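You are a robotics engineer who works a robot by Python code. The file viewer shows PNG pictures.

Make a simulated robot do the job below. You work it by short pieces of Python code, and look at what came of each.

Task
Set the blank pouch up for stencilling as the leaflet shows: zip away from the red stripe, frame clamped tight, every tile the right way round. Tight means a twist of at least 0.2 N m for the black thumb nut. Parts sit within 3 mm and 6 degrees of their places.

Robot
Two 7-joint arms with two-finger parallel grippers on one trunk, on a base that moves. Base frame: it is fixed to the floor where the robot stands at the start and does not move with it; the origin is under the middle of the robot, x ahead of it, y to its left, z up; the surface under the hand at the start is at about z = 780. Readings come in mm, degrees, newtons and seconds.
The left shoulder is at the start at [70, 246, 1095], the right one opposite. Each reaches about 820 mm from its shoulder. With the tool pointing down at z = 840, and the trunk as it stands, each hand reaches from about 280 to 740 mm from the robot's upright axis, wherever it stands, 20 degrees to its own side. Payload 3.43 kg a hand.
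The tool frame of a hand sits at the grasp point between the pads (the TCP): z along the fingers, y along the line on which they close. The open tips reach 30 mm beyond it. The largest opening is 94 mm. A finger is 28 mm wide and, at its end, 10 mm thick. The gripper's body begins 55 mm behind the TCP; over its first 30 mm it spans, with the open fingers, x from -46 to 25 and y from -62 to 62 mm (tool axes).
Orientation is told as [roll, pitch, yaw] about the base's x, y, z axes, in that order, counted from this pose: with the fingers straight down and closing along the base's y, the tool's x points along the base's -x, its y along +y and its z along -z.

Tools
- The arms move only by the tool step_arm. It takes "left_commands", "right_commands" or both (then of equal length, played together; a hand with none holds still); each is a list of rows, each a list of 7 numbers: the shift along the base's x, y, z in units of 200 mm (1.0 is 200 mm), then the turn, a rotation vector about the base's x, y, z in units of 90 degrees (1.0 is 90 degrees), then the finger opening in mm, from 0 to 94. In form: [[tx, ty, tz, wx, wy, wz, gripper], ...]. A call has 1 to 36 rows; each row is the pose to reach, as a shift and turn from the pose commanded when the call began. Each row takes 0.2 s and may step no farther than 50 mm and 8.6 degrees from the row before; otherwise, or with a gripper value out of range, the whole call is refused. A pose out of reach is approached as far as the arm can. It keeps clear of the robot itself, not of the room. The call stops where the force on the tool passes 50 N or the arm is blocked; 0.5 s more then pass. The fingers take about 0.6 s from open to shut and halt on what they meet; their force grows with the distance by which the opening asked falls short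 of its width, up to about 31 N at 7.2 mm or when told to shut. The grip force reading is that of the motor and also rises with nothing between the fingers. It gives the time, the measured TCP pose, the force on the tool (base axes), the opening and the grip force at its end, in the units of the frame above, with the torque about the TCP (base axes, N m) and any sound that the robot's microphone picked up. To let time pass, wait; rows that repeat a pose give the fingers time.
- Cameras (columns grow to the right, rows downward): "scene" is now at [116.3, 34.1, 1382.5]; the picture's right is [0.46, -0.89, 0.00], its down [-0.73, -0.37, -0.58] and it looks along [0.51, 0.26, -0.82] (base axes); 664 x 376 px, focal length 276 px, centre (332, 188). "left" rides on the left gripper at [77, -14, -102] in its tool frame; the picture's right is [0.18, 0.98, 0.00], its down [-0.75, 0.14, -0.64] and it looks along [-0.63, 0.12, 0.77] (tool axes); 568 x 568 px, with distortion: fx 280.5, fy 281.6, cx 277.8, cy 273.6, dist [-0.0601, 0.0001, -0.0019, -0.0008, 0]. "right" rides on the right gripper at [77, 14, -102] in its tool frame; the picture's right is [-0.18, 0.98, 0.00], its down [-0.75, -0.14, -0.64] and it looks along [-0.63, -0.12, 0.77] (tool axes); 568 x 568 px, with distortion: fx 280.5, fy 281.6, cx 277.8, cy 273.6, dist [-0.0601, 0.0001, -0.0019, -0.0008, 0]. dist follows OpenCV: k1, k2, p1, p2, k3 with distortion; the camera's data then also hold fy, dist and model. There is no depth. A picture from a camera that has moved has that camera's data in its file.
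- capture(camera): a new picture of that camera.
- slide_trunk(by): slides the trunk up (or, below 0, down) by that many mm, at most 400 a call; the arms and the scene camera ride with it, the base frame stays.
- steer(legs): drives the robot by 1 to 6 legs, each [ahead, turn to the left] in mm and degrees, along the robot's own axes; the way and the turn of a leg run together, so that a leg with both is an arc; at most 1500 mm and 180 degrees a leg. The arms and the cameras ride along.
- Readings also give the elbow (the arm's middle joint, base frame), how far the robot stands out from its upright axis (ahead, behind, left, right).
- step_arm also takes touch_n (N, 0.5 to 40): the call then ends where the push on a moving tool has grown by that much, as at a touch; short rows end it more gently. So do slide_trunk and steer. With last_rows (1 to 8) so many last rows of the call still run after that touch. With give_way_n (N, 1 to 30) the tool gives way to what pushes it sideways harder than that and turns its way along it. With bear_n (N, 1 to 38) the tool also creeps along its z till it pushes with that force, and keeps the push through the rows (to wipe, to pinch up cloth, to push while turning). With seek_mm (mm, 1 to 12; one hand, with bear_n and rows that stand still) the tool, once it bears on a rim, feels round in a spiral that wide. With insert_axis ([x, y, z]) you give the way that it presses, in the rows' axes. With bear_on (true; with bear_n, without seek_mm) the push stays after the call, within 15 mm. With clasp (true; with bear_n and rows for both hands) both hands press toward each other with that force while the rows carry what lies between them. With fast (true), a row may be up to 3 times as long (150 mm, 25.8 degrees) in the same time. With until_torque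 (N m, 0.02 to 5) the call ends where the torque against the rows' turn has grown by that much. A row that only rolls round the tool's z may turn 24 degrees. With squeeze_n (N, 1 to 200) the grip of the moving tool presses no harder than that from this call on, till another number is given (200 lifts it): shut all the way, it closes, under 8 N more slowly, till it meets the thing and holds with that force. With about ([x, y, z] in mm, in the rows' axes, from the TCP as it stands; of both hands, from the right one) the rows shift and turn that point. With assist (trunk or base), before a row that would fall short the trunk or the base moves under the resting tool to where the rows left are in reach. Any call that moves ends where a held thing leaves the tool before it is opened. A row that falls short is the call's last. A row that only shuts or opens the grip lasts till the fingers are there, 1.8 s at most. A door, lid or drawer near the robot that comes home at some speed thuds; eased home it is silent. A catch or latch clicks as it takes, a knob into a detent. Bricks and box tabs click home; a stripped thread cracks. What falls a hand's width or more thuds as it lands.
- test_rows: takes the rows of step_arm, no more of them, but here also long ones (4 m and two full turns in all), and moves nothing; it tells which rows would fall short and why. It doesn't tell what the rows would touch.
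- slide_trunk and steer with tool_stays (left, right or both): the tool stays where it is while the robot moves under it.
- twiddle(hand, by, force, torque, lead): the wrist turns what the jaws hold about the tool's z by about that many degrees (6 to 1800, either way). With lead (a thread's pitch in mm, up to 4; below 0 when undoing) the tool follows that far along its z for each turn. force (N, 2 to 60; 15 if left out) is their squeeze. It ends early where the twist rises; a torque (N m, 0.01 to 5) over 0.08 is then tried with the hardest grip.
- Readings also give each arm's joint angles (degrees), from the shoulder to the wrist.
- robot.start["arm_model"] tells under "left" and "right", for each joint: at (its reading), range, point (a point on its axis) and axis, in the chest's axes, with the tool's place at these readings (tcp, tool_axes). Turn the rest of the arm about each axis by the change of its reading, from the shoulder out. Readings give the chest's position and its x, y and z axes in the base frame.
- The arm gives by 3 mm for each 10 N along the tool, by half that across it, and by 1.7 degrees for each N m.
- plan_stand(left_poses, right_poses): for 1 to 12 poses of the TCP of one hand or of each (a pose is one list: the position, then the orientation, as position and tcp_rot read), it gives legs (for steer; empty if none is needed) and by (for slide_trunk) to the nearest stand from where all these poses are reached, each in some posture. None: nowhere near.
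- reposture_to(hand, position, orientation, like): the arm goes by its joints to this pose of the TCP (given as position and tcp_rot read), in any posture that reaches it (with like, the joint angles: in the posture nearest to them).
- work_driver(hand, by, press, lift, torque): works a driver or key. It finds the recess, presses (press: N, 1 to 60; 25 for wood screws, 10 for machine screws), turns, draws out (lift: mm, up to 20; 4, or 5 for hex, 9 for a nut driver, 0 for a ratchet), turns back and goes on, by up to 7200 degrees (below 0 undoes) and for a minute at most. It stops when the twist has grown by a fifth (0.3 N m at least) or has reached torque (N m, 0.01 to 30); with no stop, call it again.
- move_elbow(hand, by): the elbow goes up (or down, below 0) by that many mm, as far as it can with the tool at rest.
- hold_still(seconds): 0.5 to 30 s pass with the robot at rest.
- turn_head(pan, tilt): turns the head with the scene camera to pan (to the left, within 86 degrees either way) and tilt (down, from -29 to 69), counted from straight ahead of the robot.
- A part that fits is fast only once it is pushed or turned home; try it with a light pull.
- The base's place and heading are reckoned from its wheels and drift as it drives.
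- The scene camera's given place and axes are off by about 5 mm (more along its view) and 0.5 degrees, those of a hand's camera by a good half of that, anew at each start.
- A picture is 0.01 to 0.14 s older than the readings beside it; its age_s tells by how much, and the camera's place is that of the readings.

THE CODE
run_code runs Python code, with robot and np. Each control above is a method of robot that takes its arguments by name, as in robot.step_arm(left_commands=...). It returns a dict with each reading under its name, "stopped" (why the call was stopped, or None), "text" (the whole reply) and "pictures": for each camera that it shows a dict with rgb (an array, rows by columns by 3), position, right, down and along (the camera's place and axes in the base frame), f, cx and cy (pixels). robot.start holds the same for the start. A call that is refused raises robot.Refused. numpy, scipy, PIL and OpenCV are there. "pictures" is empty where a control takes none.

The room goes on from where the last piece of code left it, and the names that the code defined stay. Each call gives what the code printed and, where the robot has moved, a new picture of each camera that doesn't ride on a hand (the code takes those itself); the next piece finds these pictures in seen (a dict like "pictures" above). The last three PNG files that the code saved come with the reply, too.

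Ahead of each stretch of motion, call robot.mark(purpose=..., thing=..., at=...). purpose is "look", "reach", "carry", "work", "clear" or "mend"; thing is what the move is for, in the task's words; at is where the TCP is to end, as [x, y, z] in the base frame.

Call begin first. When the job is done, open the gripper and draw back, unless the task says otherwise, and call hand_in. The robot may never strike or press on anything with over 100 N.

Request:
begin()

```text
The code runs in /workdir/runs/start0.
time_s: 0.0
left_position: [392.9, 436.5, 1103.0]
left_tcp_rot: [0.0, 0.1, 0.0]
left_force: [-0.8, -0.3, -0.4]
left_torque: [-0.05, 0.01, -0.03]
left_finger_gap: 94.2
left_grip_force: 0.0
left_joint angles: [169.6, -8.0, -38.5, 106.3, 37.7, -84.1, -17.6]
left_elbow: [144.6, 221.6, 1375.6]
right_position: [354.4, 52.0, 1103.1]
right_tcp_rot: [0.1, 0.0, 0.1]
right_force: [0.4, 0.0, -1.0]
right_torque: [0.0, -0.01, 0.03]
right_finger_gap: 93.9
right_grip_force: 0.1
right_joint angles: [124.3, 12.5, 90.4, 97.7, 86.9, 113.8, -131.2]
right_elbow: [307.2, -280.2, 1256.7]
trunk travel left (down, up): [-675.0, 165.0]
robot x, y, heading: [0.2, 1.4, -0.0]
stands out: [444.0, 272.0, 499.0, 331.0]
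chest position: [-0.3, 0.6, 1095.2]
chest axes: [[1.0, 0.0, -0.0001], [0.0, 1.0, -0.0001], [0.0001, 0.0001, 1.0]]
head pan, tilt: [27.2, 54.8]
at 0 s; pictures: scene
```

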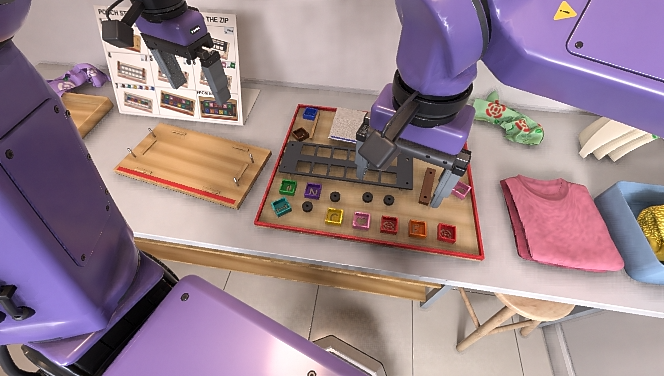

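```python
from PIL import Image
import cv2, json
print({k:(v if k not in('pictures','text','arm_model') else '...') for k,v in robot.start.items()})
print(robot.start['arm_model'])
P={}
for c in ['scene','left','right']:
    r=robot.capture(camera=c)
    p=r['pictures'][c]; P[c]=p
    print(c,{k:v for k,v in p.items() if k!='rgb'})
    im=Image.fromarray(p['rgb'])
    im.resize((im.width*2,im.height*2),Image.LANCZOS).save(f'{c}.png')
```

```text
{'stopped': None, 'text': '...', 'time_s': 0.0, 'left_position': [392.9, 436.5, 1103.0], 'left_tcp_rot': [0.0, 0.1, 0.0], 'left_force': [-0.8, -0.3, -0.4], 'left_torque': [-0.05, 0.01, -0.03], 'left_finger_gap': 94.2, 'left_grip_force': 0.0, 'left_joint angles': [169.6, -8.0, -38.5, 106.3, 37.7, -84.1, -17.6], 'left_elbow': [144.6, 221.6, 1375.6], 'right_position': [354.4, 52.0, 1103.1], 'right_tcp_rot': [0.1, 0.0, 0.1], 'right_force': [0.4, 0.0, -1.0], 'right_torque': [0.0, -0.01, 0.03], 'right_finger_gap': 93.9, 'right_grip_force': 0.1, 'right_joint angles': [124.3, 12.5, 90.4, 97.7, 86.9, 113.8, -131.2], 'right_elbow': [307.2, -280.2, 1256.7], 'trunk travel left (down, up)': [-675.0, 165.0], 'robot x, y, heading': [0.2, 1.4, -0.0], 'stands out': [444.0, 272.0, 499.0, 331.0], 'chest position': [-0.3, 0.6, 1095.2], 'chest axes': [[1.0, 0.0, -0.0001], [0.0, 1.0, -0.0001], [0.0001, 0.0001, 1.0]], 'head pan, tilt': [27.2, 54.8], 'pictures': '...', 'arm_model': '...'}
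{'left': {'at': [169.6, -8.01, -38.49, 106.27, 37.72, -84.08, -17.6], 'range': [[-66.0, 170.0], [-23.0, 147.0], [-147.0, 147.0], [2.0, 144.0], [-164.0, 164.0], [-164.0, 164.0], [-172.0, 172.0]], 'point': [[69.9, 176.9, 0.1], [69.9, 246.2, 0.1], [85.4, 234.0, 84.7], [144.9, 224.1, 280.5], [231.9, 292.7, 272.8], [392.0, 436.1, 198.5], [392.1, 436.2, 143.5]], 'axis': [[0.0, -1.0, -0.0001], [-0.9836, 0.0, 0.1804], [-0.1787, 0.1395, -0.974], [-0.5924, 0.7751, 0.2196], [-0.7041, -0.6306, 0.3265], [0.2611, -0.8258, 0.4998], [-0.0009, -0.0007, 1.0]], 'slides': [False, False, False, False, False, False, False], 'tcp': [392.2, 436.3, 8.5], 'tool_axes': [[-1.0, 0.0004, -0.0009], [0.0004, 1.0, 0.0007], [0.0009, 0.0007, -1.0]]}, 'right': {'at': [124.32, 12.5, 90.41, 97.71, 86.87, 113.77, -131.19], 'range': [[-66.0, 170.0], [-23.0, 147.0], [-147.0, 147.0], [2.0, 144.0], [-164.0, 164.0], [-164.0, 164.0], [-172.0, 172.0]], 'point': [[69.9, -177.2, 0.1], [69.9, -246.4, 0.0], [139.9, -265.2, 47.9], [308.5, -280.1, 163.2], [339.8, -175.9, 185.6], [354.6, 50.7, 197.7], [354.5, 50.8, 142.7]], 'axis': [[0.0, -1.0, -0.0001], [0.5639, 0.0001, -0.8259], [0.8063, -0.2164, 0.5505], [-0.5651, -0.0071, 0.825], [0.0649, 0.9965, 0.0531], [-0.652, 0.5709, -0.4989], [-0.001, 0.001, -1.0]], 'slides': [False, False, False, False, False, False, False], 'tcp': [354.4, 50.9, 7.7], 'tool_axes': [[-1.0, 0.0003, 0.001], [0.0003, 1.0, 0.001], [-0.001, 0.001, -1.0]]}}
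scene {'position': array([ 116.3,   34.1, 1382.5]), 'right': array([ 0.4572, -0.8894,  0.    ]), 'down': array([-0.7264, -0.3734, -0.577 ]), 'along': array([ 0.5132,  0.2637, -0.8168]), 'f': 276.2, 'cx': 332.0, 'cy': 188.0, 'age_s': 0.122}
left {'position': array([ 314.3,  422.6, 1204.6]), 'right': array([-0.1841,  0.9829,  0.002 ]), 'down': array([0.7528, 0.1397, 0.6433]), 'along': array([ 0.632 ,  0.1198, -0.7656]), 'f': 280.5, 'cx': 277.8, 'cy': 273.6, 'fy': 281.6, 'dist': array([-0.0601,  0.0001, -0.0019, -0.0008,  0.    ]), 'model': 'radial', 'age_s': 0.128}
right {'position': array([ 276.7,   65.4, 1203.9]), 'right': array([ 1.850e-01,  9.827e-01, -2.000e-04]), 'down': array([ 0.7539, -0.1418,  0.6415]), 'along': array([ 0.6303, -0.1189, -0.7672]), 'f': 280.5, 'cx': 277.8, 'cy': 273.6, 'fy': 281.6, 'dist': array([-0.0601,  0.0001, -0.0019, -0.0008,  0.    ]), 'model': 'radial', 'age_s': 0.113}
at 0 s; pictures: scene.png, left.png, right.png
```

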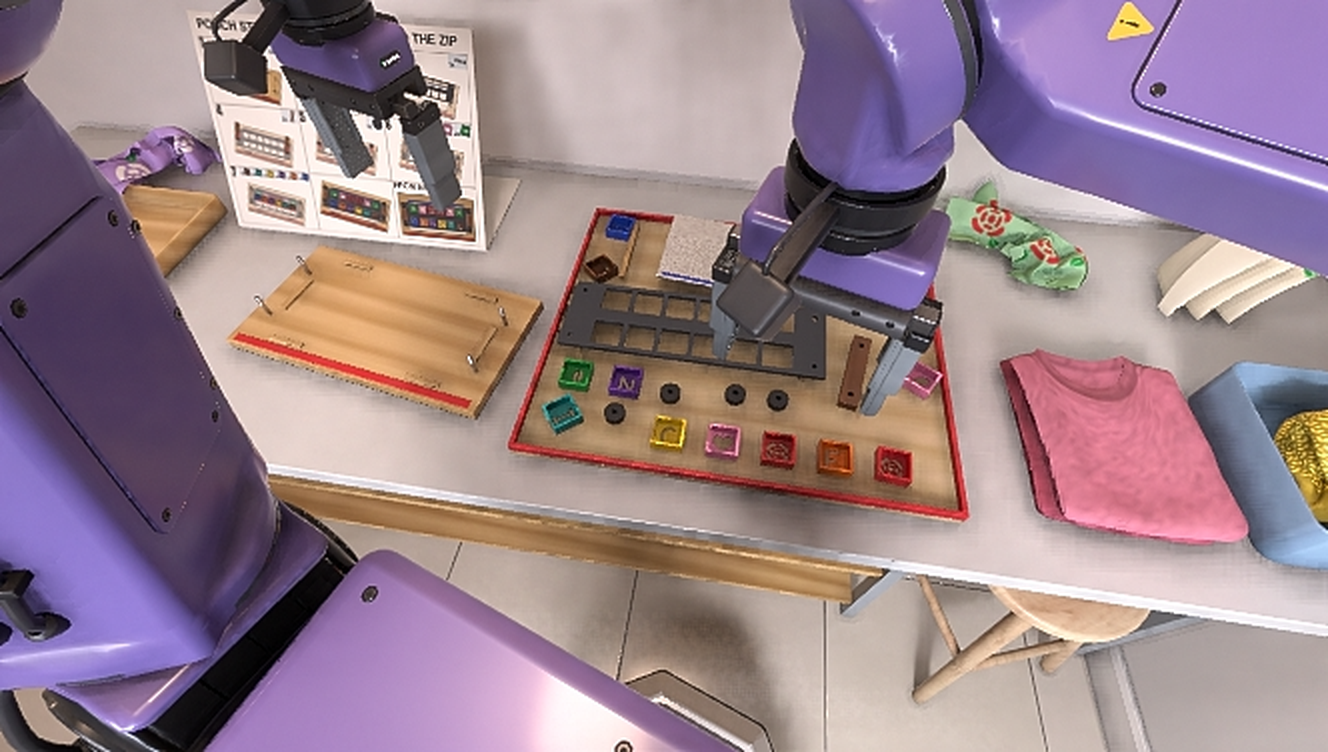

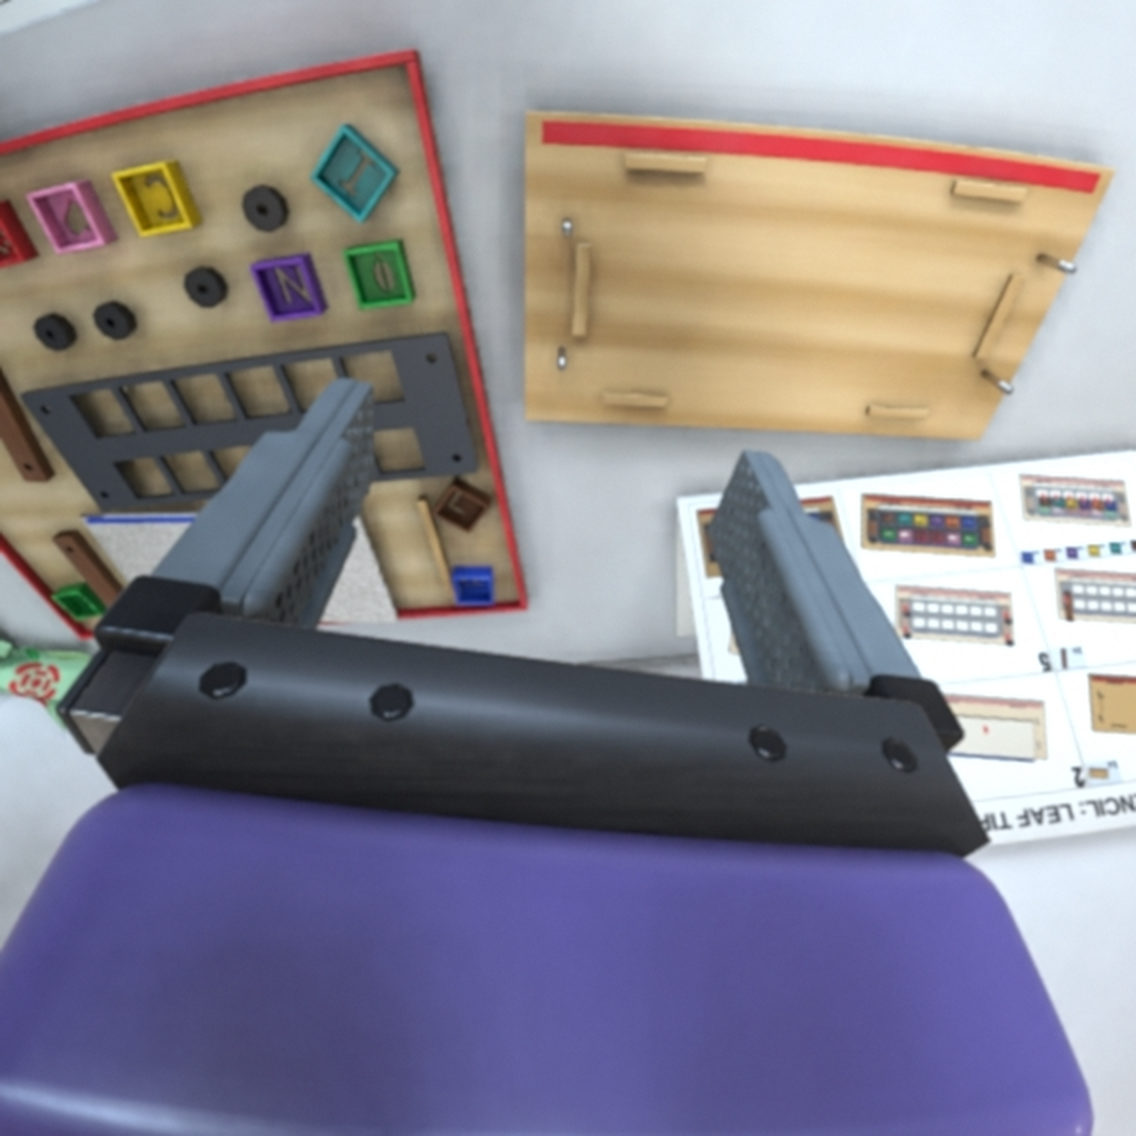

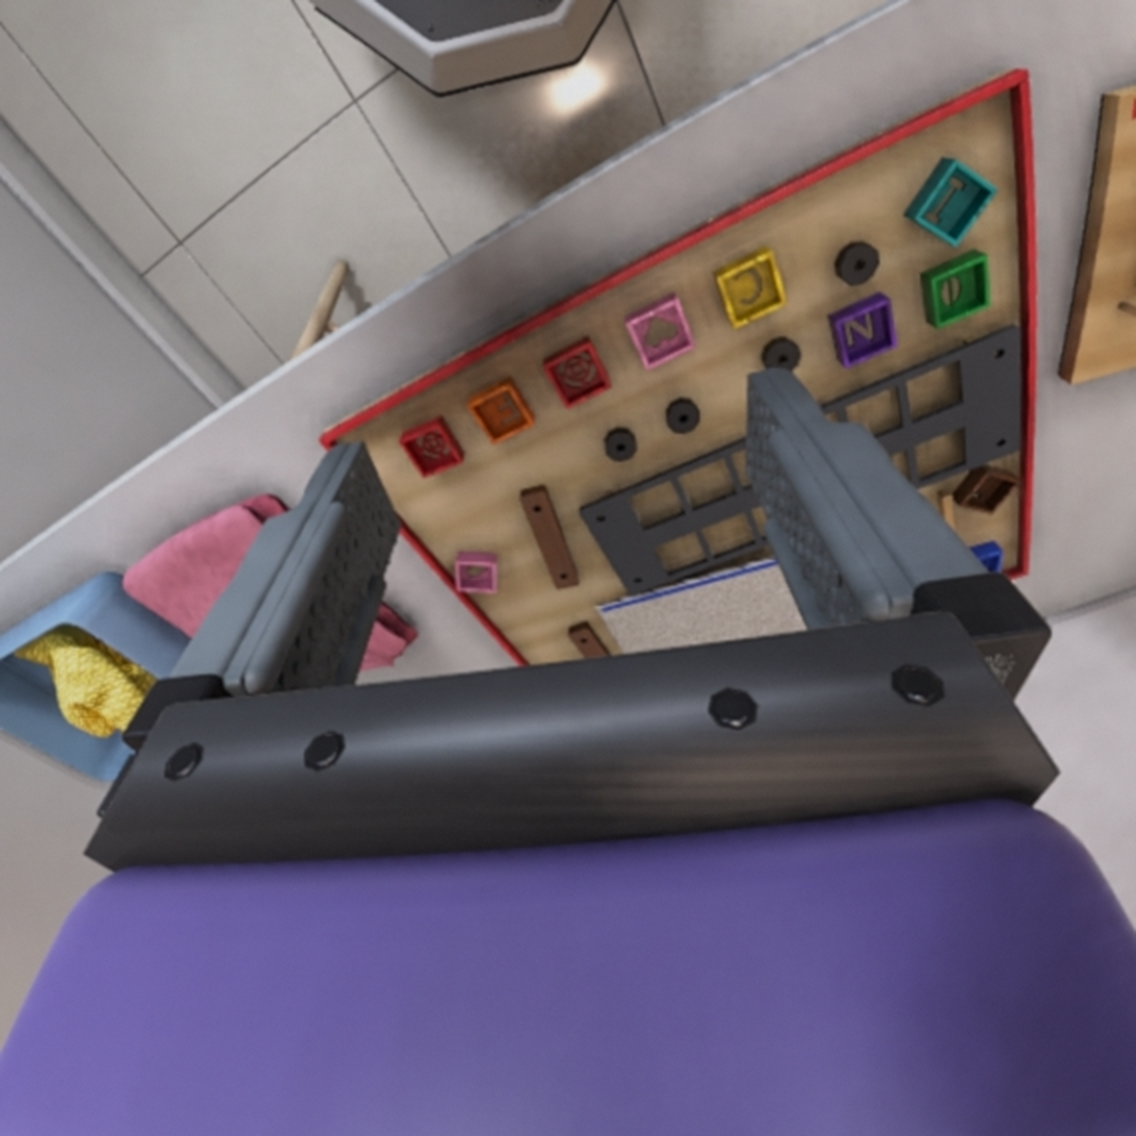

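```python
from scipy.spatial.transform import Rotation as Rot
def ray(p,u,v):
    if 'dist' in p:
        K=np.array([[p['f'],0,p['cx']],[0,p['fy'],p['cy']],[0,0,1.]])
        x,y=cv2.undistortPoints(np.array([[[u,v]]],float),K,np.array(p['dist'],float))[0,0]
    else:
        x=(u-p['cx'])/p['f']; y=(v-p['cy'])/p['f']
    d=np.array(p['along'])+x*np.array(p['right'])+y*np.array(p['down'])
    return d/np.linalg.norm(d)
def onz(p,u,v,z):
    d=ray(p,u,v); o=np.array(p['position'],float)
    return o+d*(z-o[2])/d[2]
def proj(p,X):
    X=np.asarray(X,float); D=X-np.array(p['position'])
    z=D@np.array(p['along']); x=D@np.array(p['right'])/z; y=D@np.array(p['down'])/z
    if 'dist' in p:
        k1,k2,p1,p2,k3=p['dist']; r2=x*x+y*y
        s=1+k1*r2+k2*r2*r2+k3*r2**3
        xd=x*s+2*p1*x*y+p2*(r2+2*x*x); yd=y*s+p1*(r2+2*y*y)+2*p2*x*y
        bad=(r2>4.5)|(z<0)
        return np.stack([np.where(bad,-1e4,p['f']*xd+p['cx']),np.where(bad,-1e4,p['fy']*yd+p['cy'])],-1)
    return np.stack([p['f']*x+p['cx'],p['f']*y+p['cy']],-1)
def tri(obs):
    A=np.zeros((3,3));b=np.zeros(3);L=[]
    for p,u,v in obs:
        d=ray(p,u,v);o=np.array(p['position'],float);M=np.eye(3)-np.outer(d,d);A+=M;b+=M@o;L.append((M,o))
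    X=np.linalg.solve(A,b)
    return X,[round(float(np.linalg.norm(M@(X-o))),1) for M,o in L]
def plane_img(p,O,ex,ey,w,h,s):
    uu,vv=np.meshgrid(np.arange(int(w*s))/s,np.arange(int(h*s))/s)
    X=np.array(O,float)+uu[...,None]*np.array(ex,float)+vv[...,None]*np.array(ey,float)
    q=proj(p,X).astype(np.float32)
    return cv2.remap(p['rgb'],q[...,0],q[...,1],cv2.INTER_CUBIC)
def ortho(p,x0,x1,y0,y1,z,s=3,grid=50):
    # picture up = +x, picture right = -y
    im=plane_img(p,[x1,y1,z],[0,-1,0],[-1,0,0],y1-y0,x1-x0,s).copy()
    if grid:
        for x in range(int(np.ceil(x0/grid)*grid),int(x1)+1,grid):
            r=int(round((x1-x)*s)); cv2.line(im,(0,r),(12,r),(0,0,255),1); cv2.putText(im,str(x),(14,r+4),0,0.4,(0,0,255),1)
            for y in range(int(np.ceil(y0/grid)*grid),int(y1)+1,grid):
                c=int(round((y1-y)*s)); cv2.drawMarker(im,(c,r),(0,255,255),cv2.MARKER_CROSS,6,1)
        for y in range(int(np.ceil(y0/grid)*grid),int(y1)+1,grid):
            c=int(round((y1-y)*s)); cv2.line(im,(c,0),(c,12),(0,0,255),1); cv2.putText(im,str(y),(c-12,24),0,0.4,(0,0,255),1)
    return im
def save(im,n): Image.fromarray(im).save(n)
def crop(p,u0,v0,u1,v1,s=6,rot=False):
    im=cv2.resize(p['rgb'][v0:v1,u0:u1],None,fx=s,fy=s,interpolation=cv2.INTER_CUBIC)
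    return im[::-1,::-1].copy() if rot else im
S,L,R=P['scene'],P['left'],P['right']
print('tray near-left',tri([(S,511/2,447/2),(L,414/2,53/2),(R,1024/2,73/2)]))
print('tray far-left',tri([(S,597/2,210/2),(L,526/2,606/2),(R,1026/2,572/2)]))
print('tray near-right',tri([(S,967/2,517/2),(R,323/2,440/2)]))
print('board near-left',tri([(S,229/2,340/2),(L,1113/2,170/2)]))
print('board near-right',tri([(S,476/2,413/2),(L,527/2,112/2)]))
print('board far-right',tri([(S,542/2,300/2),(L,526/2,420/2)]))
print('board far-left',tri([(S,320/2,246/2),(L,979/2,438/2)]))
print('leaflet bottom right',tri([(S,486/2,249/2),(L,678/2,497/2)]))
print('leaflet bottom left',onz(S,240/2,226/2,780))
save(ortho(S,250,800,-200,750,785,1.5),'a.png')
save(crop(S,85,0,265,135,7),'b.png')
save(crop(L,330,215,568,430,5,True),'c.png')
```

```text
tray near-left (array([308.57672762, 340.84922775, 795.65175704]), [2.4, 1.6, 3.1])
tray far-left (array([728.50622653, 470.31429554, 801.84912446]), [1.8, 0.9, 1.0])
tray near-right (array([ 452.66890841, -151.60650454,  821.00504662]), [0.6, 0.6])
board near-left (array([269.85685515, 797.48194648, 782.59803355]), [1.9, 1.9])
board near-right (array([328.19232125, 408.05492875, 792.47144221]), [1.3, 1.3])
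board far-right (array([522.94042327, 438.98276563, 798.90478101]), [1.1, 1.1])
board far-left (array([474.11524322, 839.87366811, 775.28001513]), [2.2, 2.2])
leaflet bottom right (array([578.32656114, 585.23470278, 789.84690104]), [0.3, 0.3])
leaflet bottom left [444.43854435 990.40533575 780.        ]
at 0 s; pictures: a.png, b.png, c.png
```

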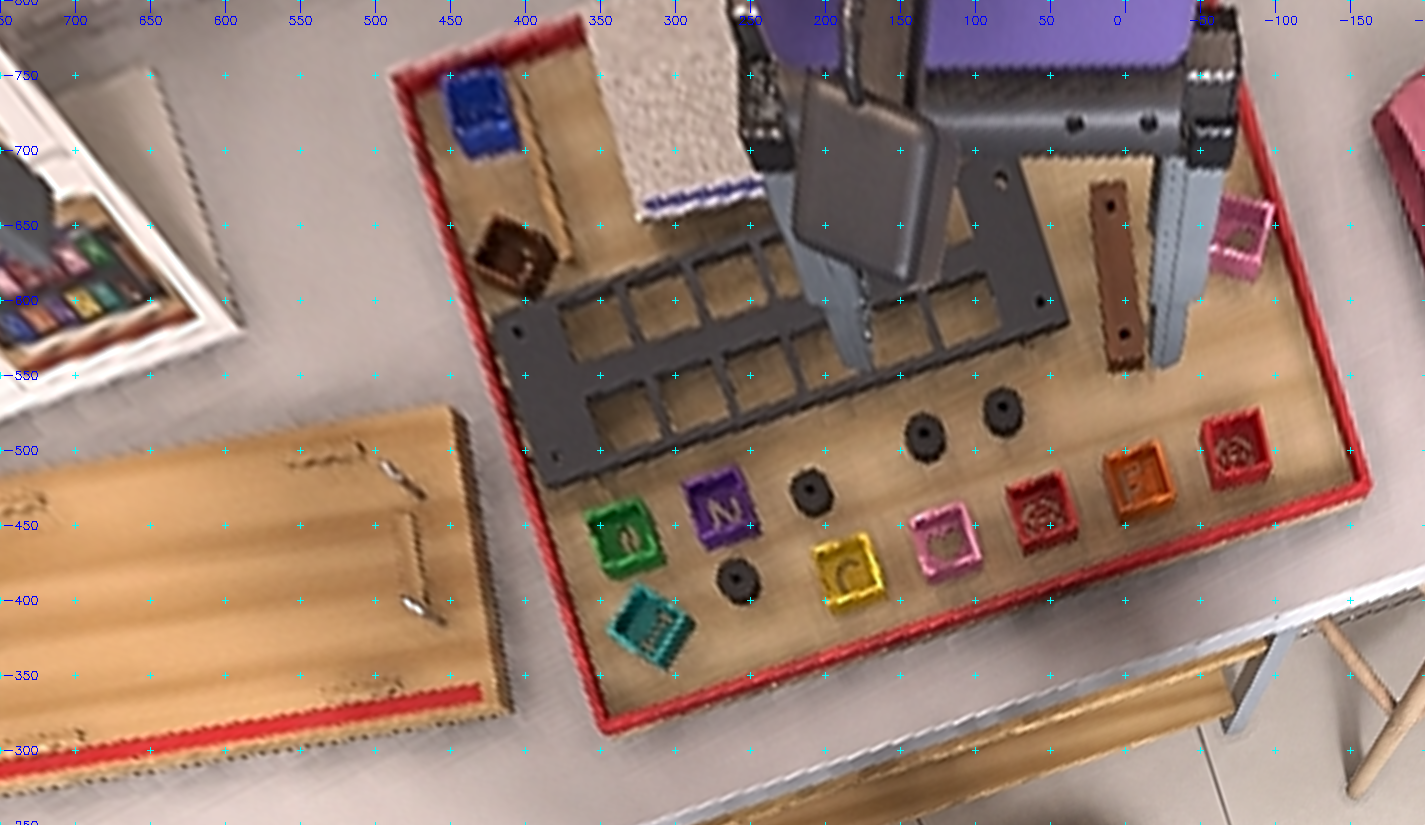

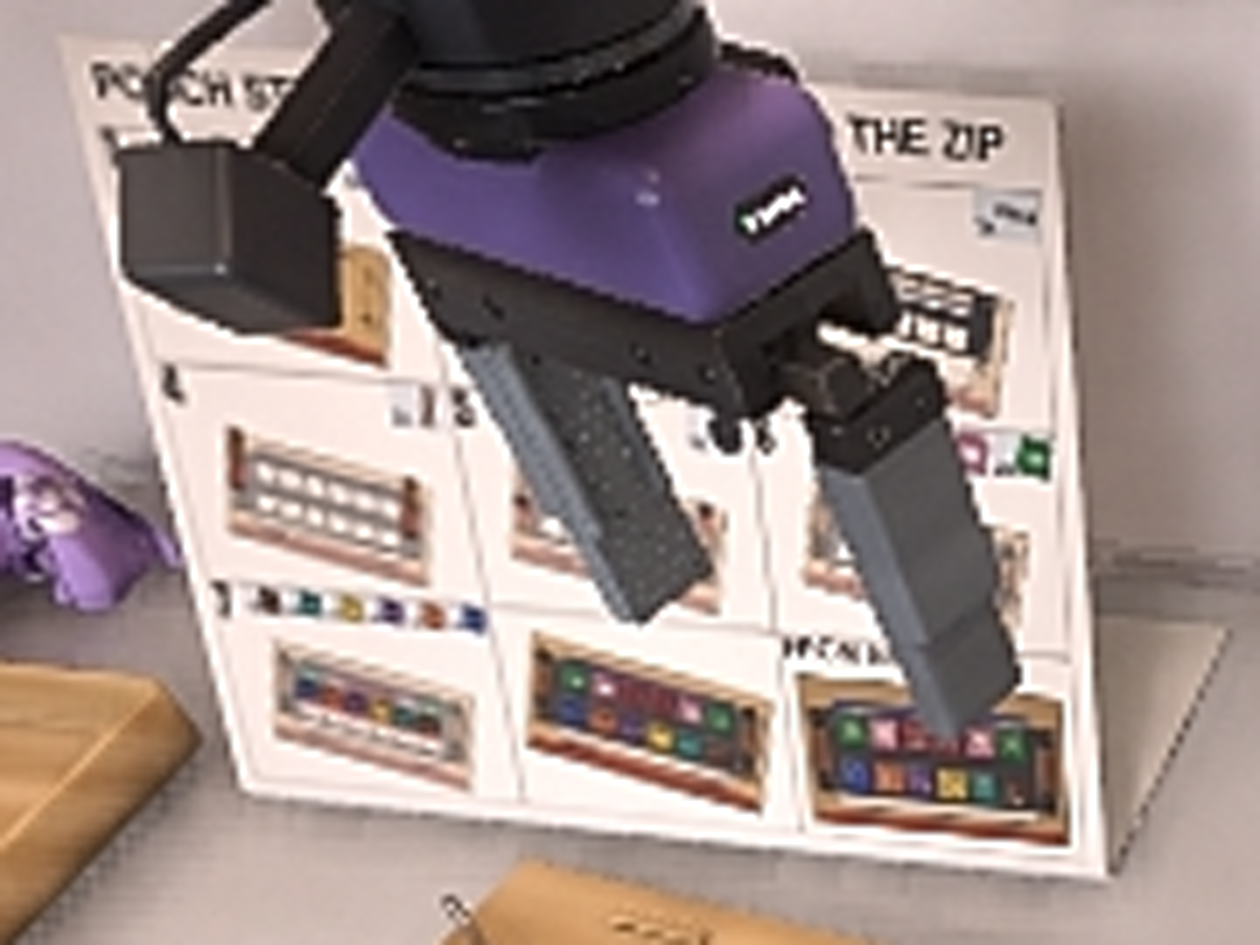

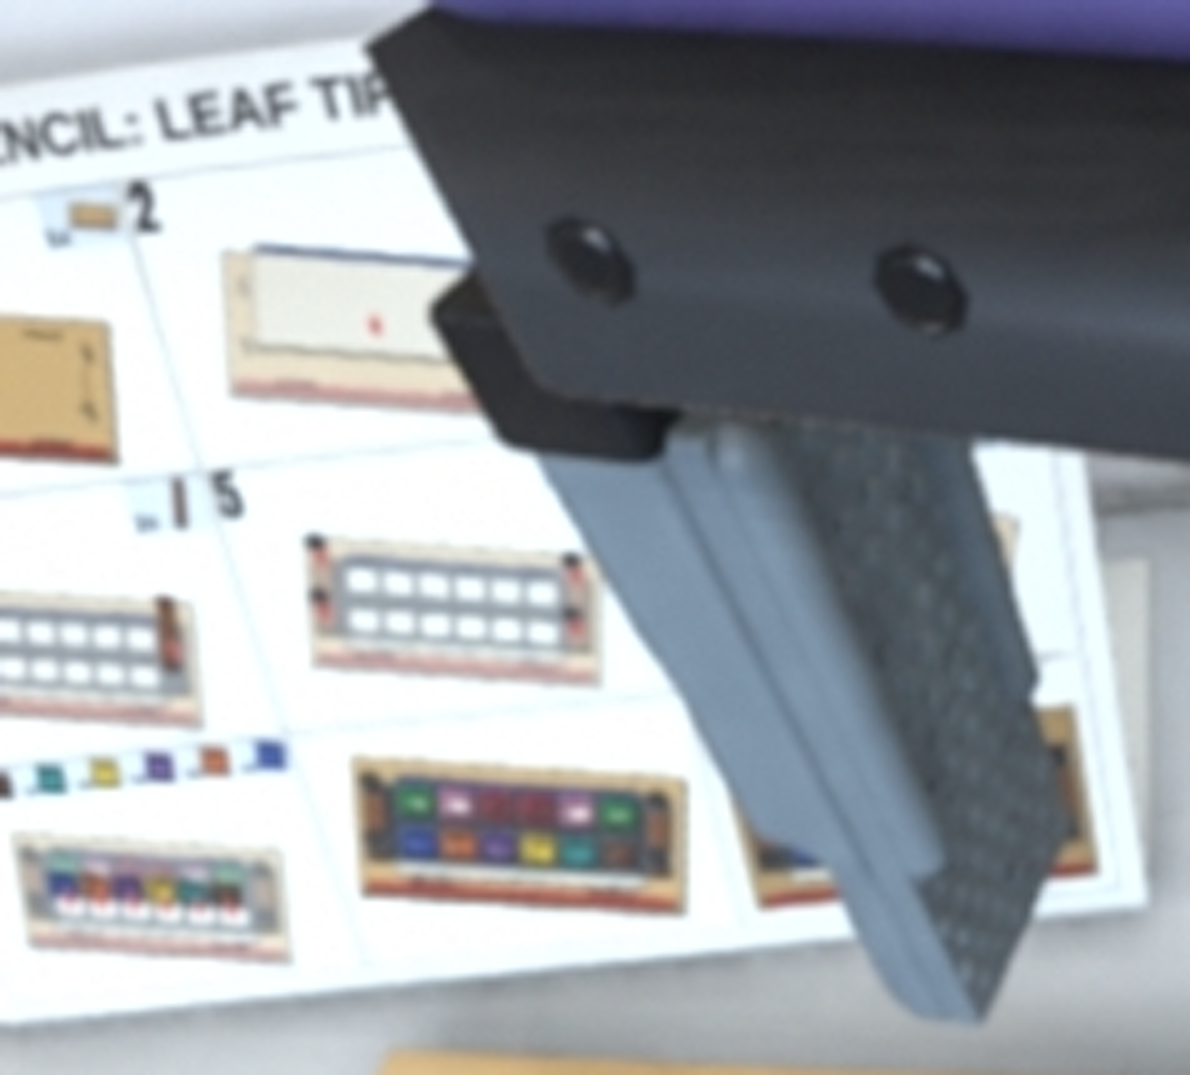

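```python
from scipy.optimize import least_squares
from scipy.spatial.transform import Slerp
np.set_printoptions(precision=2,suppress=True)
R0=np.diag([-1.,1,-1])
def RM(rpy): return Rot.from_euler('xyz',rpy,degrees=True).as_matrix()@R0
def RPY(M): return Rot.from_matrix(M@R0).as_euler('xyz',degrees=True)
px=np.array([[93.9,5.4],[236.4,14.7],[243.3,125.4],[119.3,112.9]])
def leaf(q):
    x,y,yaw,tilt,W,H=q
    a=np.radians(yaw);t=np.radians(tilt)
    n=np.array([np.cos(a),np.sin(a),0]);l=np.array([-np.sin(a),np.cos(a),0]);up=n*np.sin(t)+np.array([0,0,np.cos(t)])
    BR=np.array([x,y,782.])
    return np.array([BR+l*W+up*H,BR+up*H,BR,BR+l*W])
s=least_squares(lambda q:(proj(S,leaf(q))-px).ravel(),[580,590,19,20,420,297]);print(s.x,s.fun);LF=leaf(s.x);print(LF)
state=dict(robot.start)
CMD={h:[np.array(state[h+'_position'],float),RM(state[h+'_tcp_rot']),94.] for h in('left','right')}
def upd(r,sync=False):
    global state
    for k,v in r.items():
        if k not in('pictures',): state[k]=v
    if sync:
        for h in CMD: CMD[h][0]=np.array(state[h+'_position'],float);CMD[h][1]=RM(state[h+'_tcp_rot'])
def show(r,hs=('left','right')):
    print('t',r.get('time_s'),'stopped:',r.get('stopped'))
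    for h in hs:
        print(' ',h,r[h+'_position'],r[h+'_tcp_rot'],'F',r[h+'_force'],'T',r[h+'_torque'],'gap',r[h+'_finger_gap'],'gf',r[h+'_grip_force'],'J',r[h+'_joint angles'])
def path(h,wps,vmax=42,wmax=7.5,n=None,blend=0.35,ease=True):
    # wps: list of (pos,R or None,grip or None); corner-rounded polyline, eased
    Pp=[CMD[h][0]];Rr=[CMD[h][1]];G=[CMD[h][2]]
    for w in wps:
        Pp.append(Pp[-1] if w[0] is None else np.array(w[0],float))
        Rr.append(Rr[-1] if len(w)<2 or w[1] is None else (RM(w[1]) if np.ndim(w[1])==1 else w[1]))
        G.append(G[-1] if len(w)<3 or w[2] is None else float(w[2]))
    c=[0.]
    for i in range(1,len(Pp)):
        ang=np.degrees(Rot.from_matrix(Rr[i]@Rr[i-1].T).magnitude())
        c.append(c[-1]+max(np.linalg.norm(Pp[i]-Pp[i-1])/vmax,ang/wmax,1e-3))
    c=np.array(c);T=c[-1];Pp=np.array(Pp);sl=Slerp(c,Rot.from_matrix(np.array(Rr)))
    if n is None: n=int(np.ceil(T+(1.5 if ease else 0)))
    n=max(n,1)
    w=np.ones(n)
    if ease and n>=4: w[0]=.5;w[-1]=.35;w[-2]=.7
    elif ease and n>=2: w[-1]=.6
    ts=np.cumsum(w)/w.sum()*T
    out=[]
    for t in ts:
        t=min(t,T);p=np.array([np.interp(t,c,Pp[:,k]) for k in range(3)])
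        for i in range(1,len(c)-1):
            d=blend*min(c[i]-c[i-1],c[i+1]-c[i])
            if abs(t-c[i])<d:
                a=np.array([np.interp(c[i]-d,c,Pp[:,k]) for k in range(3)]);b=np.array([np.interp(c[i]+d,c,Pp[:,k]) for k in range(3)]);u=(t-c[i]+d)/(2*d)
                p=(1-u)**2*a+2*u*(1-u)*Pp[i]+u*u*b
        out.append((p,sl(t).as_matrix(),float(np.interp(t,c,G))))
    return out
def torows(h,ps):
    return [[*((p-CMD[h][0])/200).tolist(),*(Rot.from_matrix(M@CMD[h][1].T).as_rotvec(degrees=True)/90).tolist(),float(np.clip(g,0,94))] for p,M,g in ps]
def play(left=None,right=None,test=False,quiet=False,**kw):
    D={h:list(v) for h,v in(('left',left),('right',right)) if v is not None}
    n=max(len(v) for v in D.values())
    for h in D: D[h]+= [D[h][-1]]*(n-len(D[h]))
    if test:
        r=robot.test_rows(**{h+'_commands':torows(h,D[h] if n<=36 else [D[h][int(i)] for i in np.linspace(0,n-1,36)]) for h in D});print(r['text']);return r
    for i in range(0,n,36):
        r=robot.step_arm(**{h+'_commands':torows(h,D[h][i:i+36]) for h in D},**kw)
        upd(r)
        for h in D: CMD[h]=list(D[h][i:i+36][-1])
        if r['stopped'] or 'short' in r['text']:
            print(r['text'])
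            for h in D: CMD[h][0]=np.array(r[h+'_position'],float);CMD[h][1]=RM(r[h+'_tcp_rot'])
            break
    if not quiet: show(r,list(D))
    return r
PICS={}
def cap(c,name=None):
    r=robot.capture(camera=c);p=r['pictures'][c]
    p=dict(p)
    if c!='scene': p['tcp']=np.array(state[c+'_position'],float);p['R']=RM(state[c+'_tcp_rot'])
    if name: PICS[name]=p
    return p
PICS.update(S0=S,L0=L,R0=R)
CAMOFF={'left':np.array([77,-14,-102.]),'right':np.array([77,14,-102.])}
ctr=LF.mean(0);print(ctr)
def lookpose(h,target,dist,yaw,pitch,off=16):
    M=RM([0,pitch,yaw]);d=M@np.array([-np.sin(np.radians(off)),0,np.cos(np.radians(off))])
    return np.array(target)-d*dist-M@CAMOFF[h],M
p1,M1=lookpose('left',ctr+[0,0,10],360,30,-38,22);print(p1)
play(left=path('left',[(p1,M1)]),test=True)
```

```text
[581.24 589.92  19.17  30.86 422.65 300.5 ] [-0.08 -0.07  0.16  0.07 -0.18 -0.1   0.08  0.09]
[[ 588.06 1039.75 1039.95]
 [ 726.84  640.54 1039.95]
 [ 581.24  589.92  782.  ]
 [ 442.46  989.14  782.  ]]
[584.65 814.84 910.98]
[ 414.58  732.81 1068.  ]
every row is in reach
at 0 s; pictures: scene
```

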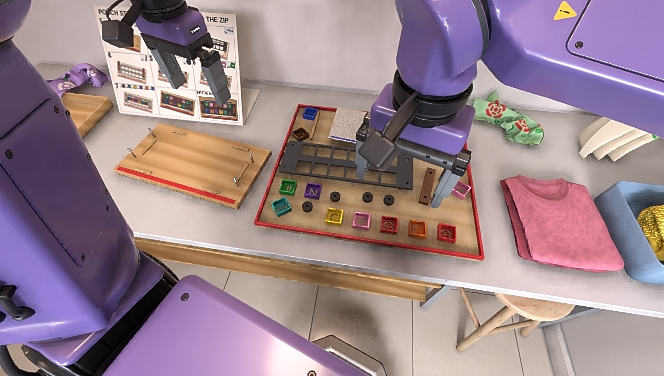

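```python
p1,M1=lookpose('left',ctr+[0,0,0],340,24,-40,19);print(p1)
pl=path('left',[(p1,M1)]);pr=path('right',[([610,0,1040],[0,-22,30])],n=len(pl))
r=play(left=pl,right=pr,test=True)
if 'every row' in r['text']:
    robot.mark(purpose='look',thing='leaflet and the parts on the tray',at=p1.tolist())
    play(left=pl,right=pr)
    L1=cap('left','L1');R1=cap('right','R1');S1=cap('scene','S1')
    ex=(LF[1]-LF[0])/np.linalg.norm(LF[1]-LF[0]);ey=(LF[3]-LF[0])/np.linalg.norm(LF[3]-LF[0])
    save(plane_img(L1,LF[0]-15*ex-15*ey,ex,ey,450,330,3.2),'a.png')
    save(crop(R1,0,0,568,400,2.5,True),'b.png')
    save(crop(S1,230,60,520,290,5),'c.png')
```

```text
[ 426.5   759.75 1057.45]
right hand would fall short: row 10 (row 10: joint 7 at its end (1 is at the shoulder); short by 12.0 mm and 2.0 degrees; another posture of the arm reaches the last pose; with assist the robot looks for a place from which the rows are in reach)
at 0 s; pictures: scene
```

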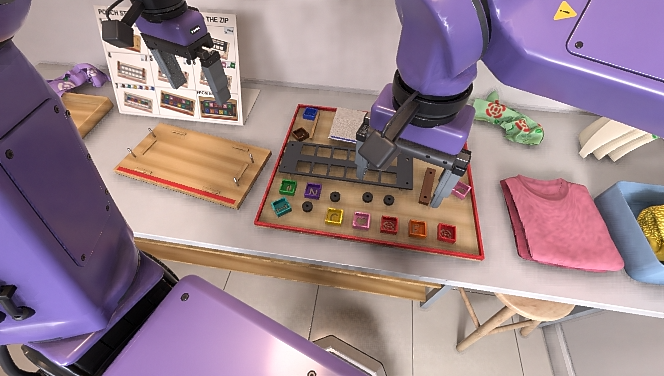

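```python
AM=robot.start['arm_model']
def fk(h,q,full=False):
    m=AM[h];Rr=np.eye(3);t=np.zeros(3);pts=[]
    for i in range(7):
        a=np.array(m['axis'][i]);a=a/np.linalg.norm(a);p=np.array(m['point'][i])
        pts.append(Rr@p+t)
        Q=Rot.from_rotvec(a*np.radians(q[i]-m['at'][i])).as_matrix()
        t=Rr@(p-Q@p)+t;Rr=Rr@Q
    T=Rr@np.array(m['tcp'])+t;M=Rr@np.array(m['tool_axes']).T
    return (T,M,np.array(pts)) if full else (T,M)
def chest(): return np.array(state['chest position'],float),np.array(state['chest axes'],float).T
def ik(h,p,M,q0,ch=None,reg=0.02):
    c,A=ch or chest();pl=A.T@(np.array(p)-c);Ml=A.T@M
    rg=np.array(AM[h]['range']);q0=np.clip(q0,rg[:,0]+.1,rg[:,1]-.1)
    def f(q):
        T,N=fk(h,q);return np.r_[T-pl,3*Rot.from_matrix(N@Ml.T).as_rotvec(degrees=True),reg*(q-q0)]
    s=least_squares(f,q0,bounds=(rg[:,0],rg[:,1]),max_nfev=60)
    return s.x,np.linalg.norm(s.fun[:6])
for h in('left','right'):
    print(h,fk(h,[0,0,0,2,0,0,0],True))
for yaw,pos,pit in[(10,[610,0,1040],-22),(0,[620,20,1040],-22),(15,[620,-20,1040],-22)]:
    play(right=path('right',[(pos,[0,pit,yaw])]),test=True)
    print(ik('right',pos,RM([0,pit,yaw]),state['right_joint angles']))
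```

```text
left (array([  51.63,  246.32, -814.63]), array([[-1.  ,  0.  , -0.03],
       [ 0.  ,  1.  ,  0.  ],
       [ 0.03,  0.  , -1.  ]]), array([[  69.9 ,  176.9 ,    0.1 ],
       [  69.9 ,  246.2 ,    0.11],
       [  69.93,  246.12,  -86.76],
       [  40.24,  246.22, -289.47],
       [  66.14,  246.18, -397.47],
       [  58.18,  246.24, -624.74],
       [  56.34,  246.29, -679.71]]))
right (array([  51.73, -246.31, -814.55]), array([[-1.  ,  0.  , -0.03],
       [ 0.  ,  1.  ,  0.  ],
       [ 0.03,  0.  , -1.  ]]), array([[  69.9 , -177.2 ,    0.1 ],
       [  69.82, -246.4 ,    0.15],
       [  69.92, -246.38,  -86.73],
       [  40.28, -246.4 , -289.37],
       [  66.18, -246.33, -397.39],
       [  58.29, -246.24, -624.66],
       [  56.38, -246.3 , -679.63]]))
every row is in reach
(array([ 113.65,   12.39,   76.74,   72.56,   71.34,   89.52, -156.76]), np.float64(0.007360169695277601))
every row is in reach
(array([ 113.7 ,    4.9 ,   75.02,   63.97,   70.57,   92.53, -149.65]), np.float64(0.01006653864208588))
every row is in reach
(array([ 112.78,   15.64,   77.26,   72.79,   72.44,   88.08, -164.03]), np.float64(0.008469499123681638))
at 0 s; pictures: scene
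```

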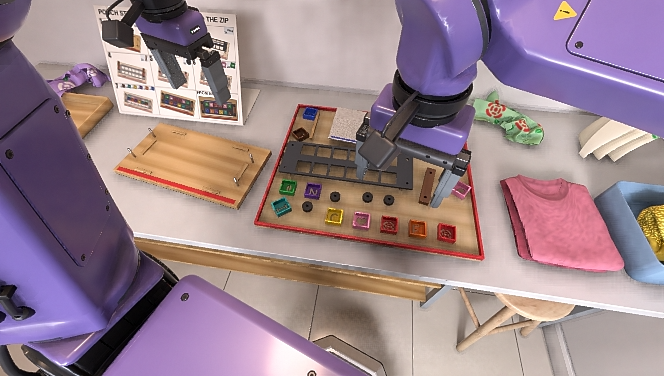

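```python
pl=path('left',[(p1,M1)]);pr=path('right',[([610,0,1040],[0,-22,10])],n=len(pl))
robot.mark(purpose='look',thing='leaflet and the parts on the tray',at=p1.tolist())
play(left=pl,right=pr)
L1=cap('left','L1');R1=cap('right','R1');S1=cap('scene','S1')
ex=(LF[1]-LF[0])/np.linalg.norm(LF[1]-LF[0]);ey=(LF[3]-LF[0])/np.linalg.norm(LF[3]-LF[0])
save(plane_img(L1,LF[0]-15*ex-15*ey,ex,ey,450,330,3.2),'a.png')
save(crop(R1,0,0,568,400,2.5,True),'b.png')
save(crop(S1,230,60,520,290,5),'c.png')
```

```text
t 2.6 stopped: None
  left [426.9, 759.7, 1056.9] [0.2, -39.9, 23.9] F [-0.7, 0.3, -0.3] T [-0.01, 0.02, -0.01] gap 94.2 gf 0.1 J [155.1, 30.7, -59.0, 74.2, 60.1, -50.1, -52.8]
  right [609.1, 0.9, 1039.1] [0.0, -22.0, 9.8] F [0.1, 0.3, -0.2] T [0.01, 0.0, 0.04] gap 93.9 gf 0.1 J [113.7, 12.3, 76.9, 72.5, 71.2, 89.9, -156.7]
at 3 s; pictures: scene, a.png, b.png, c.png
```

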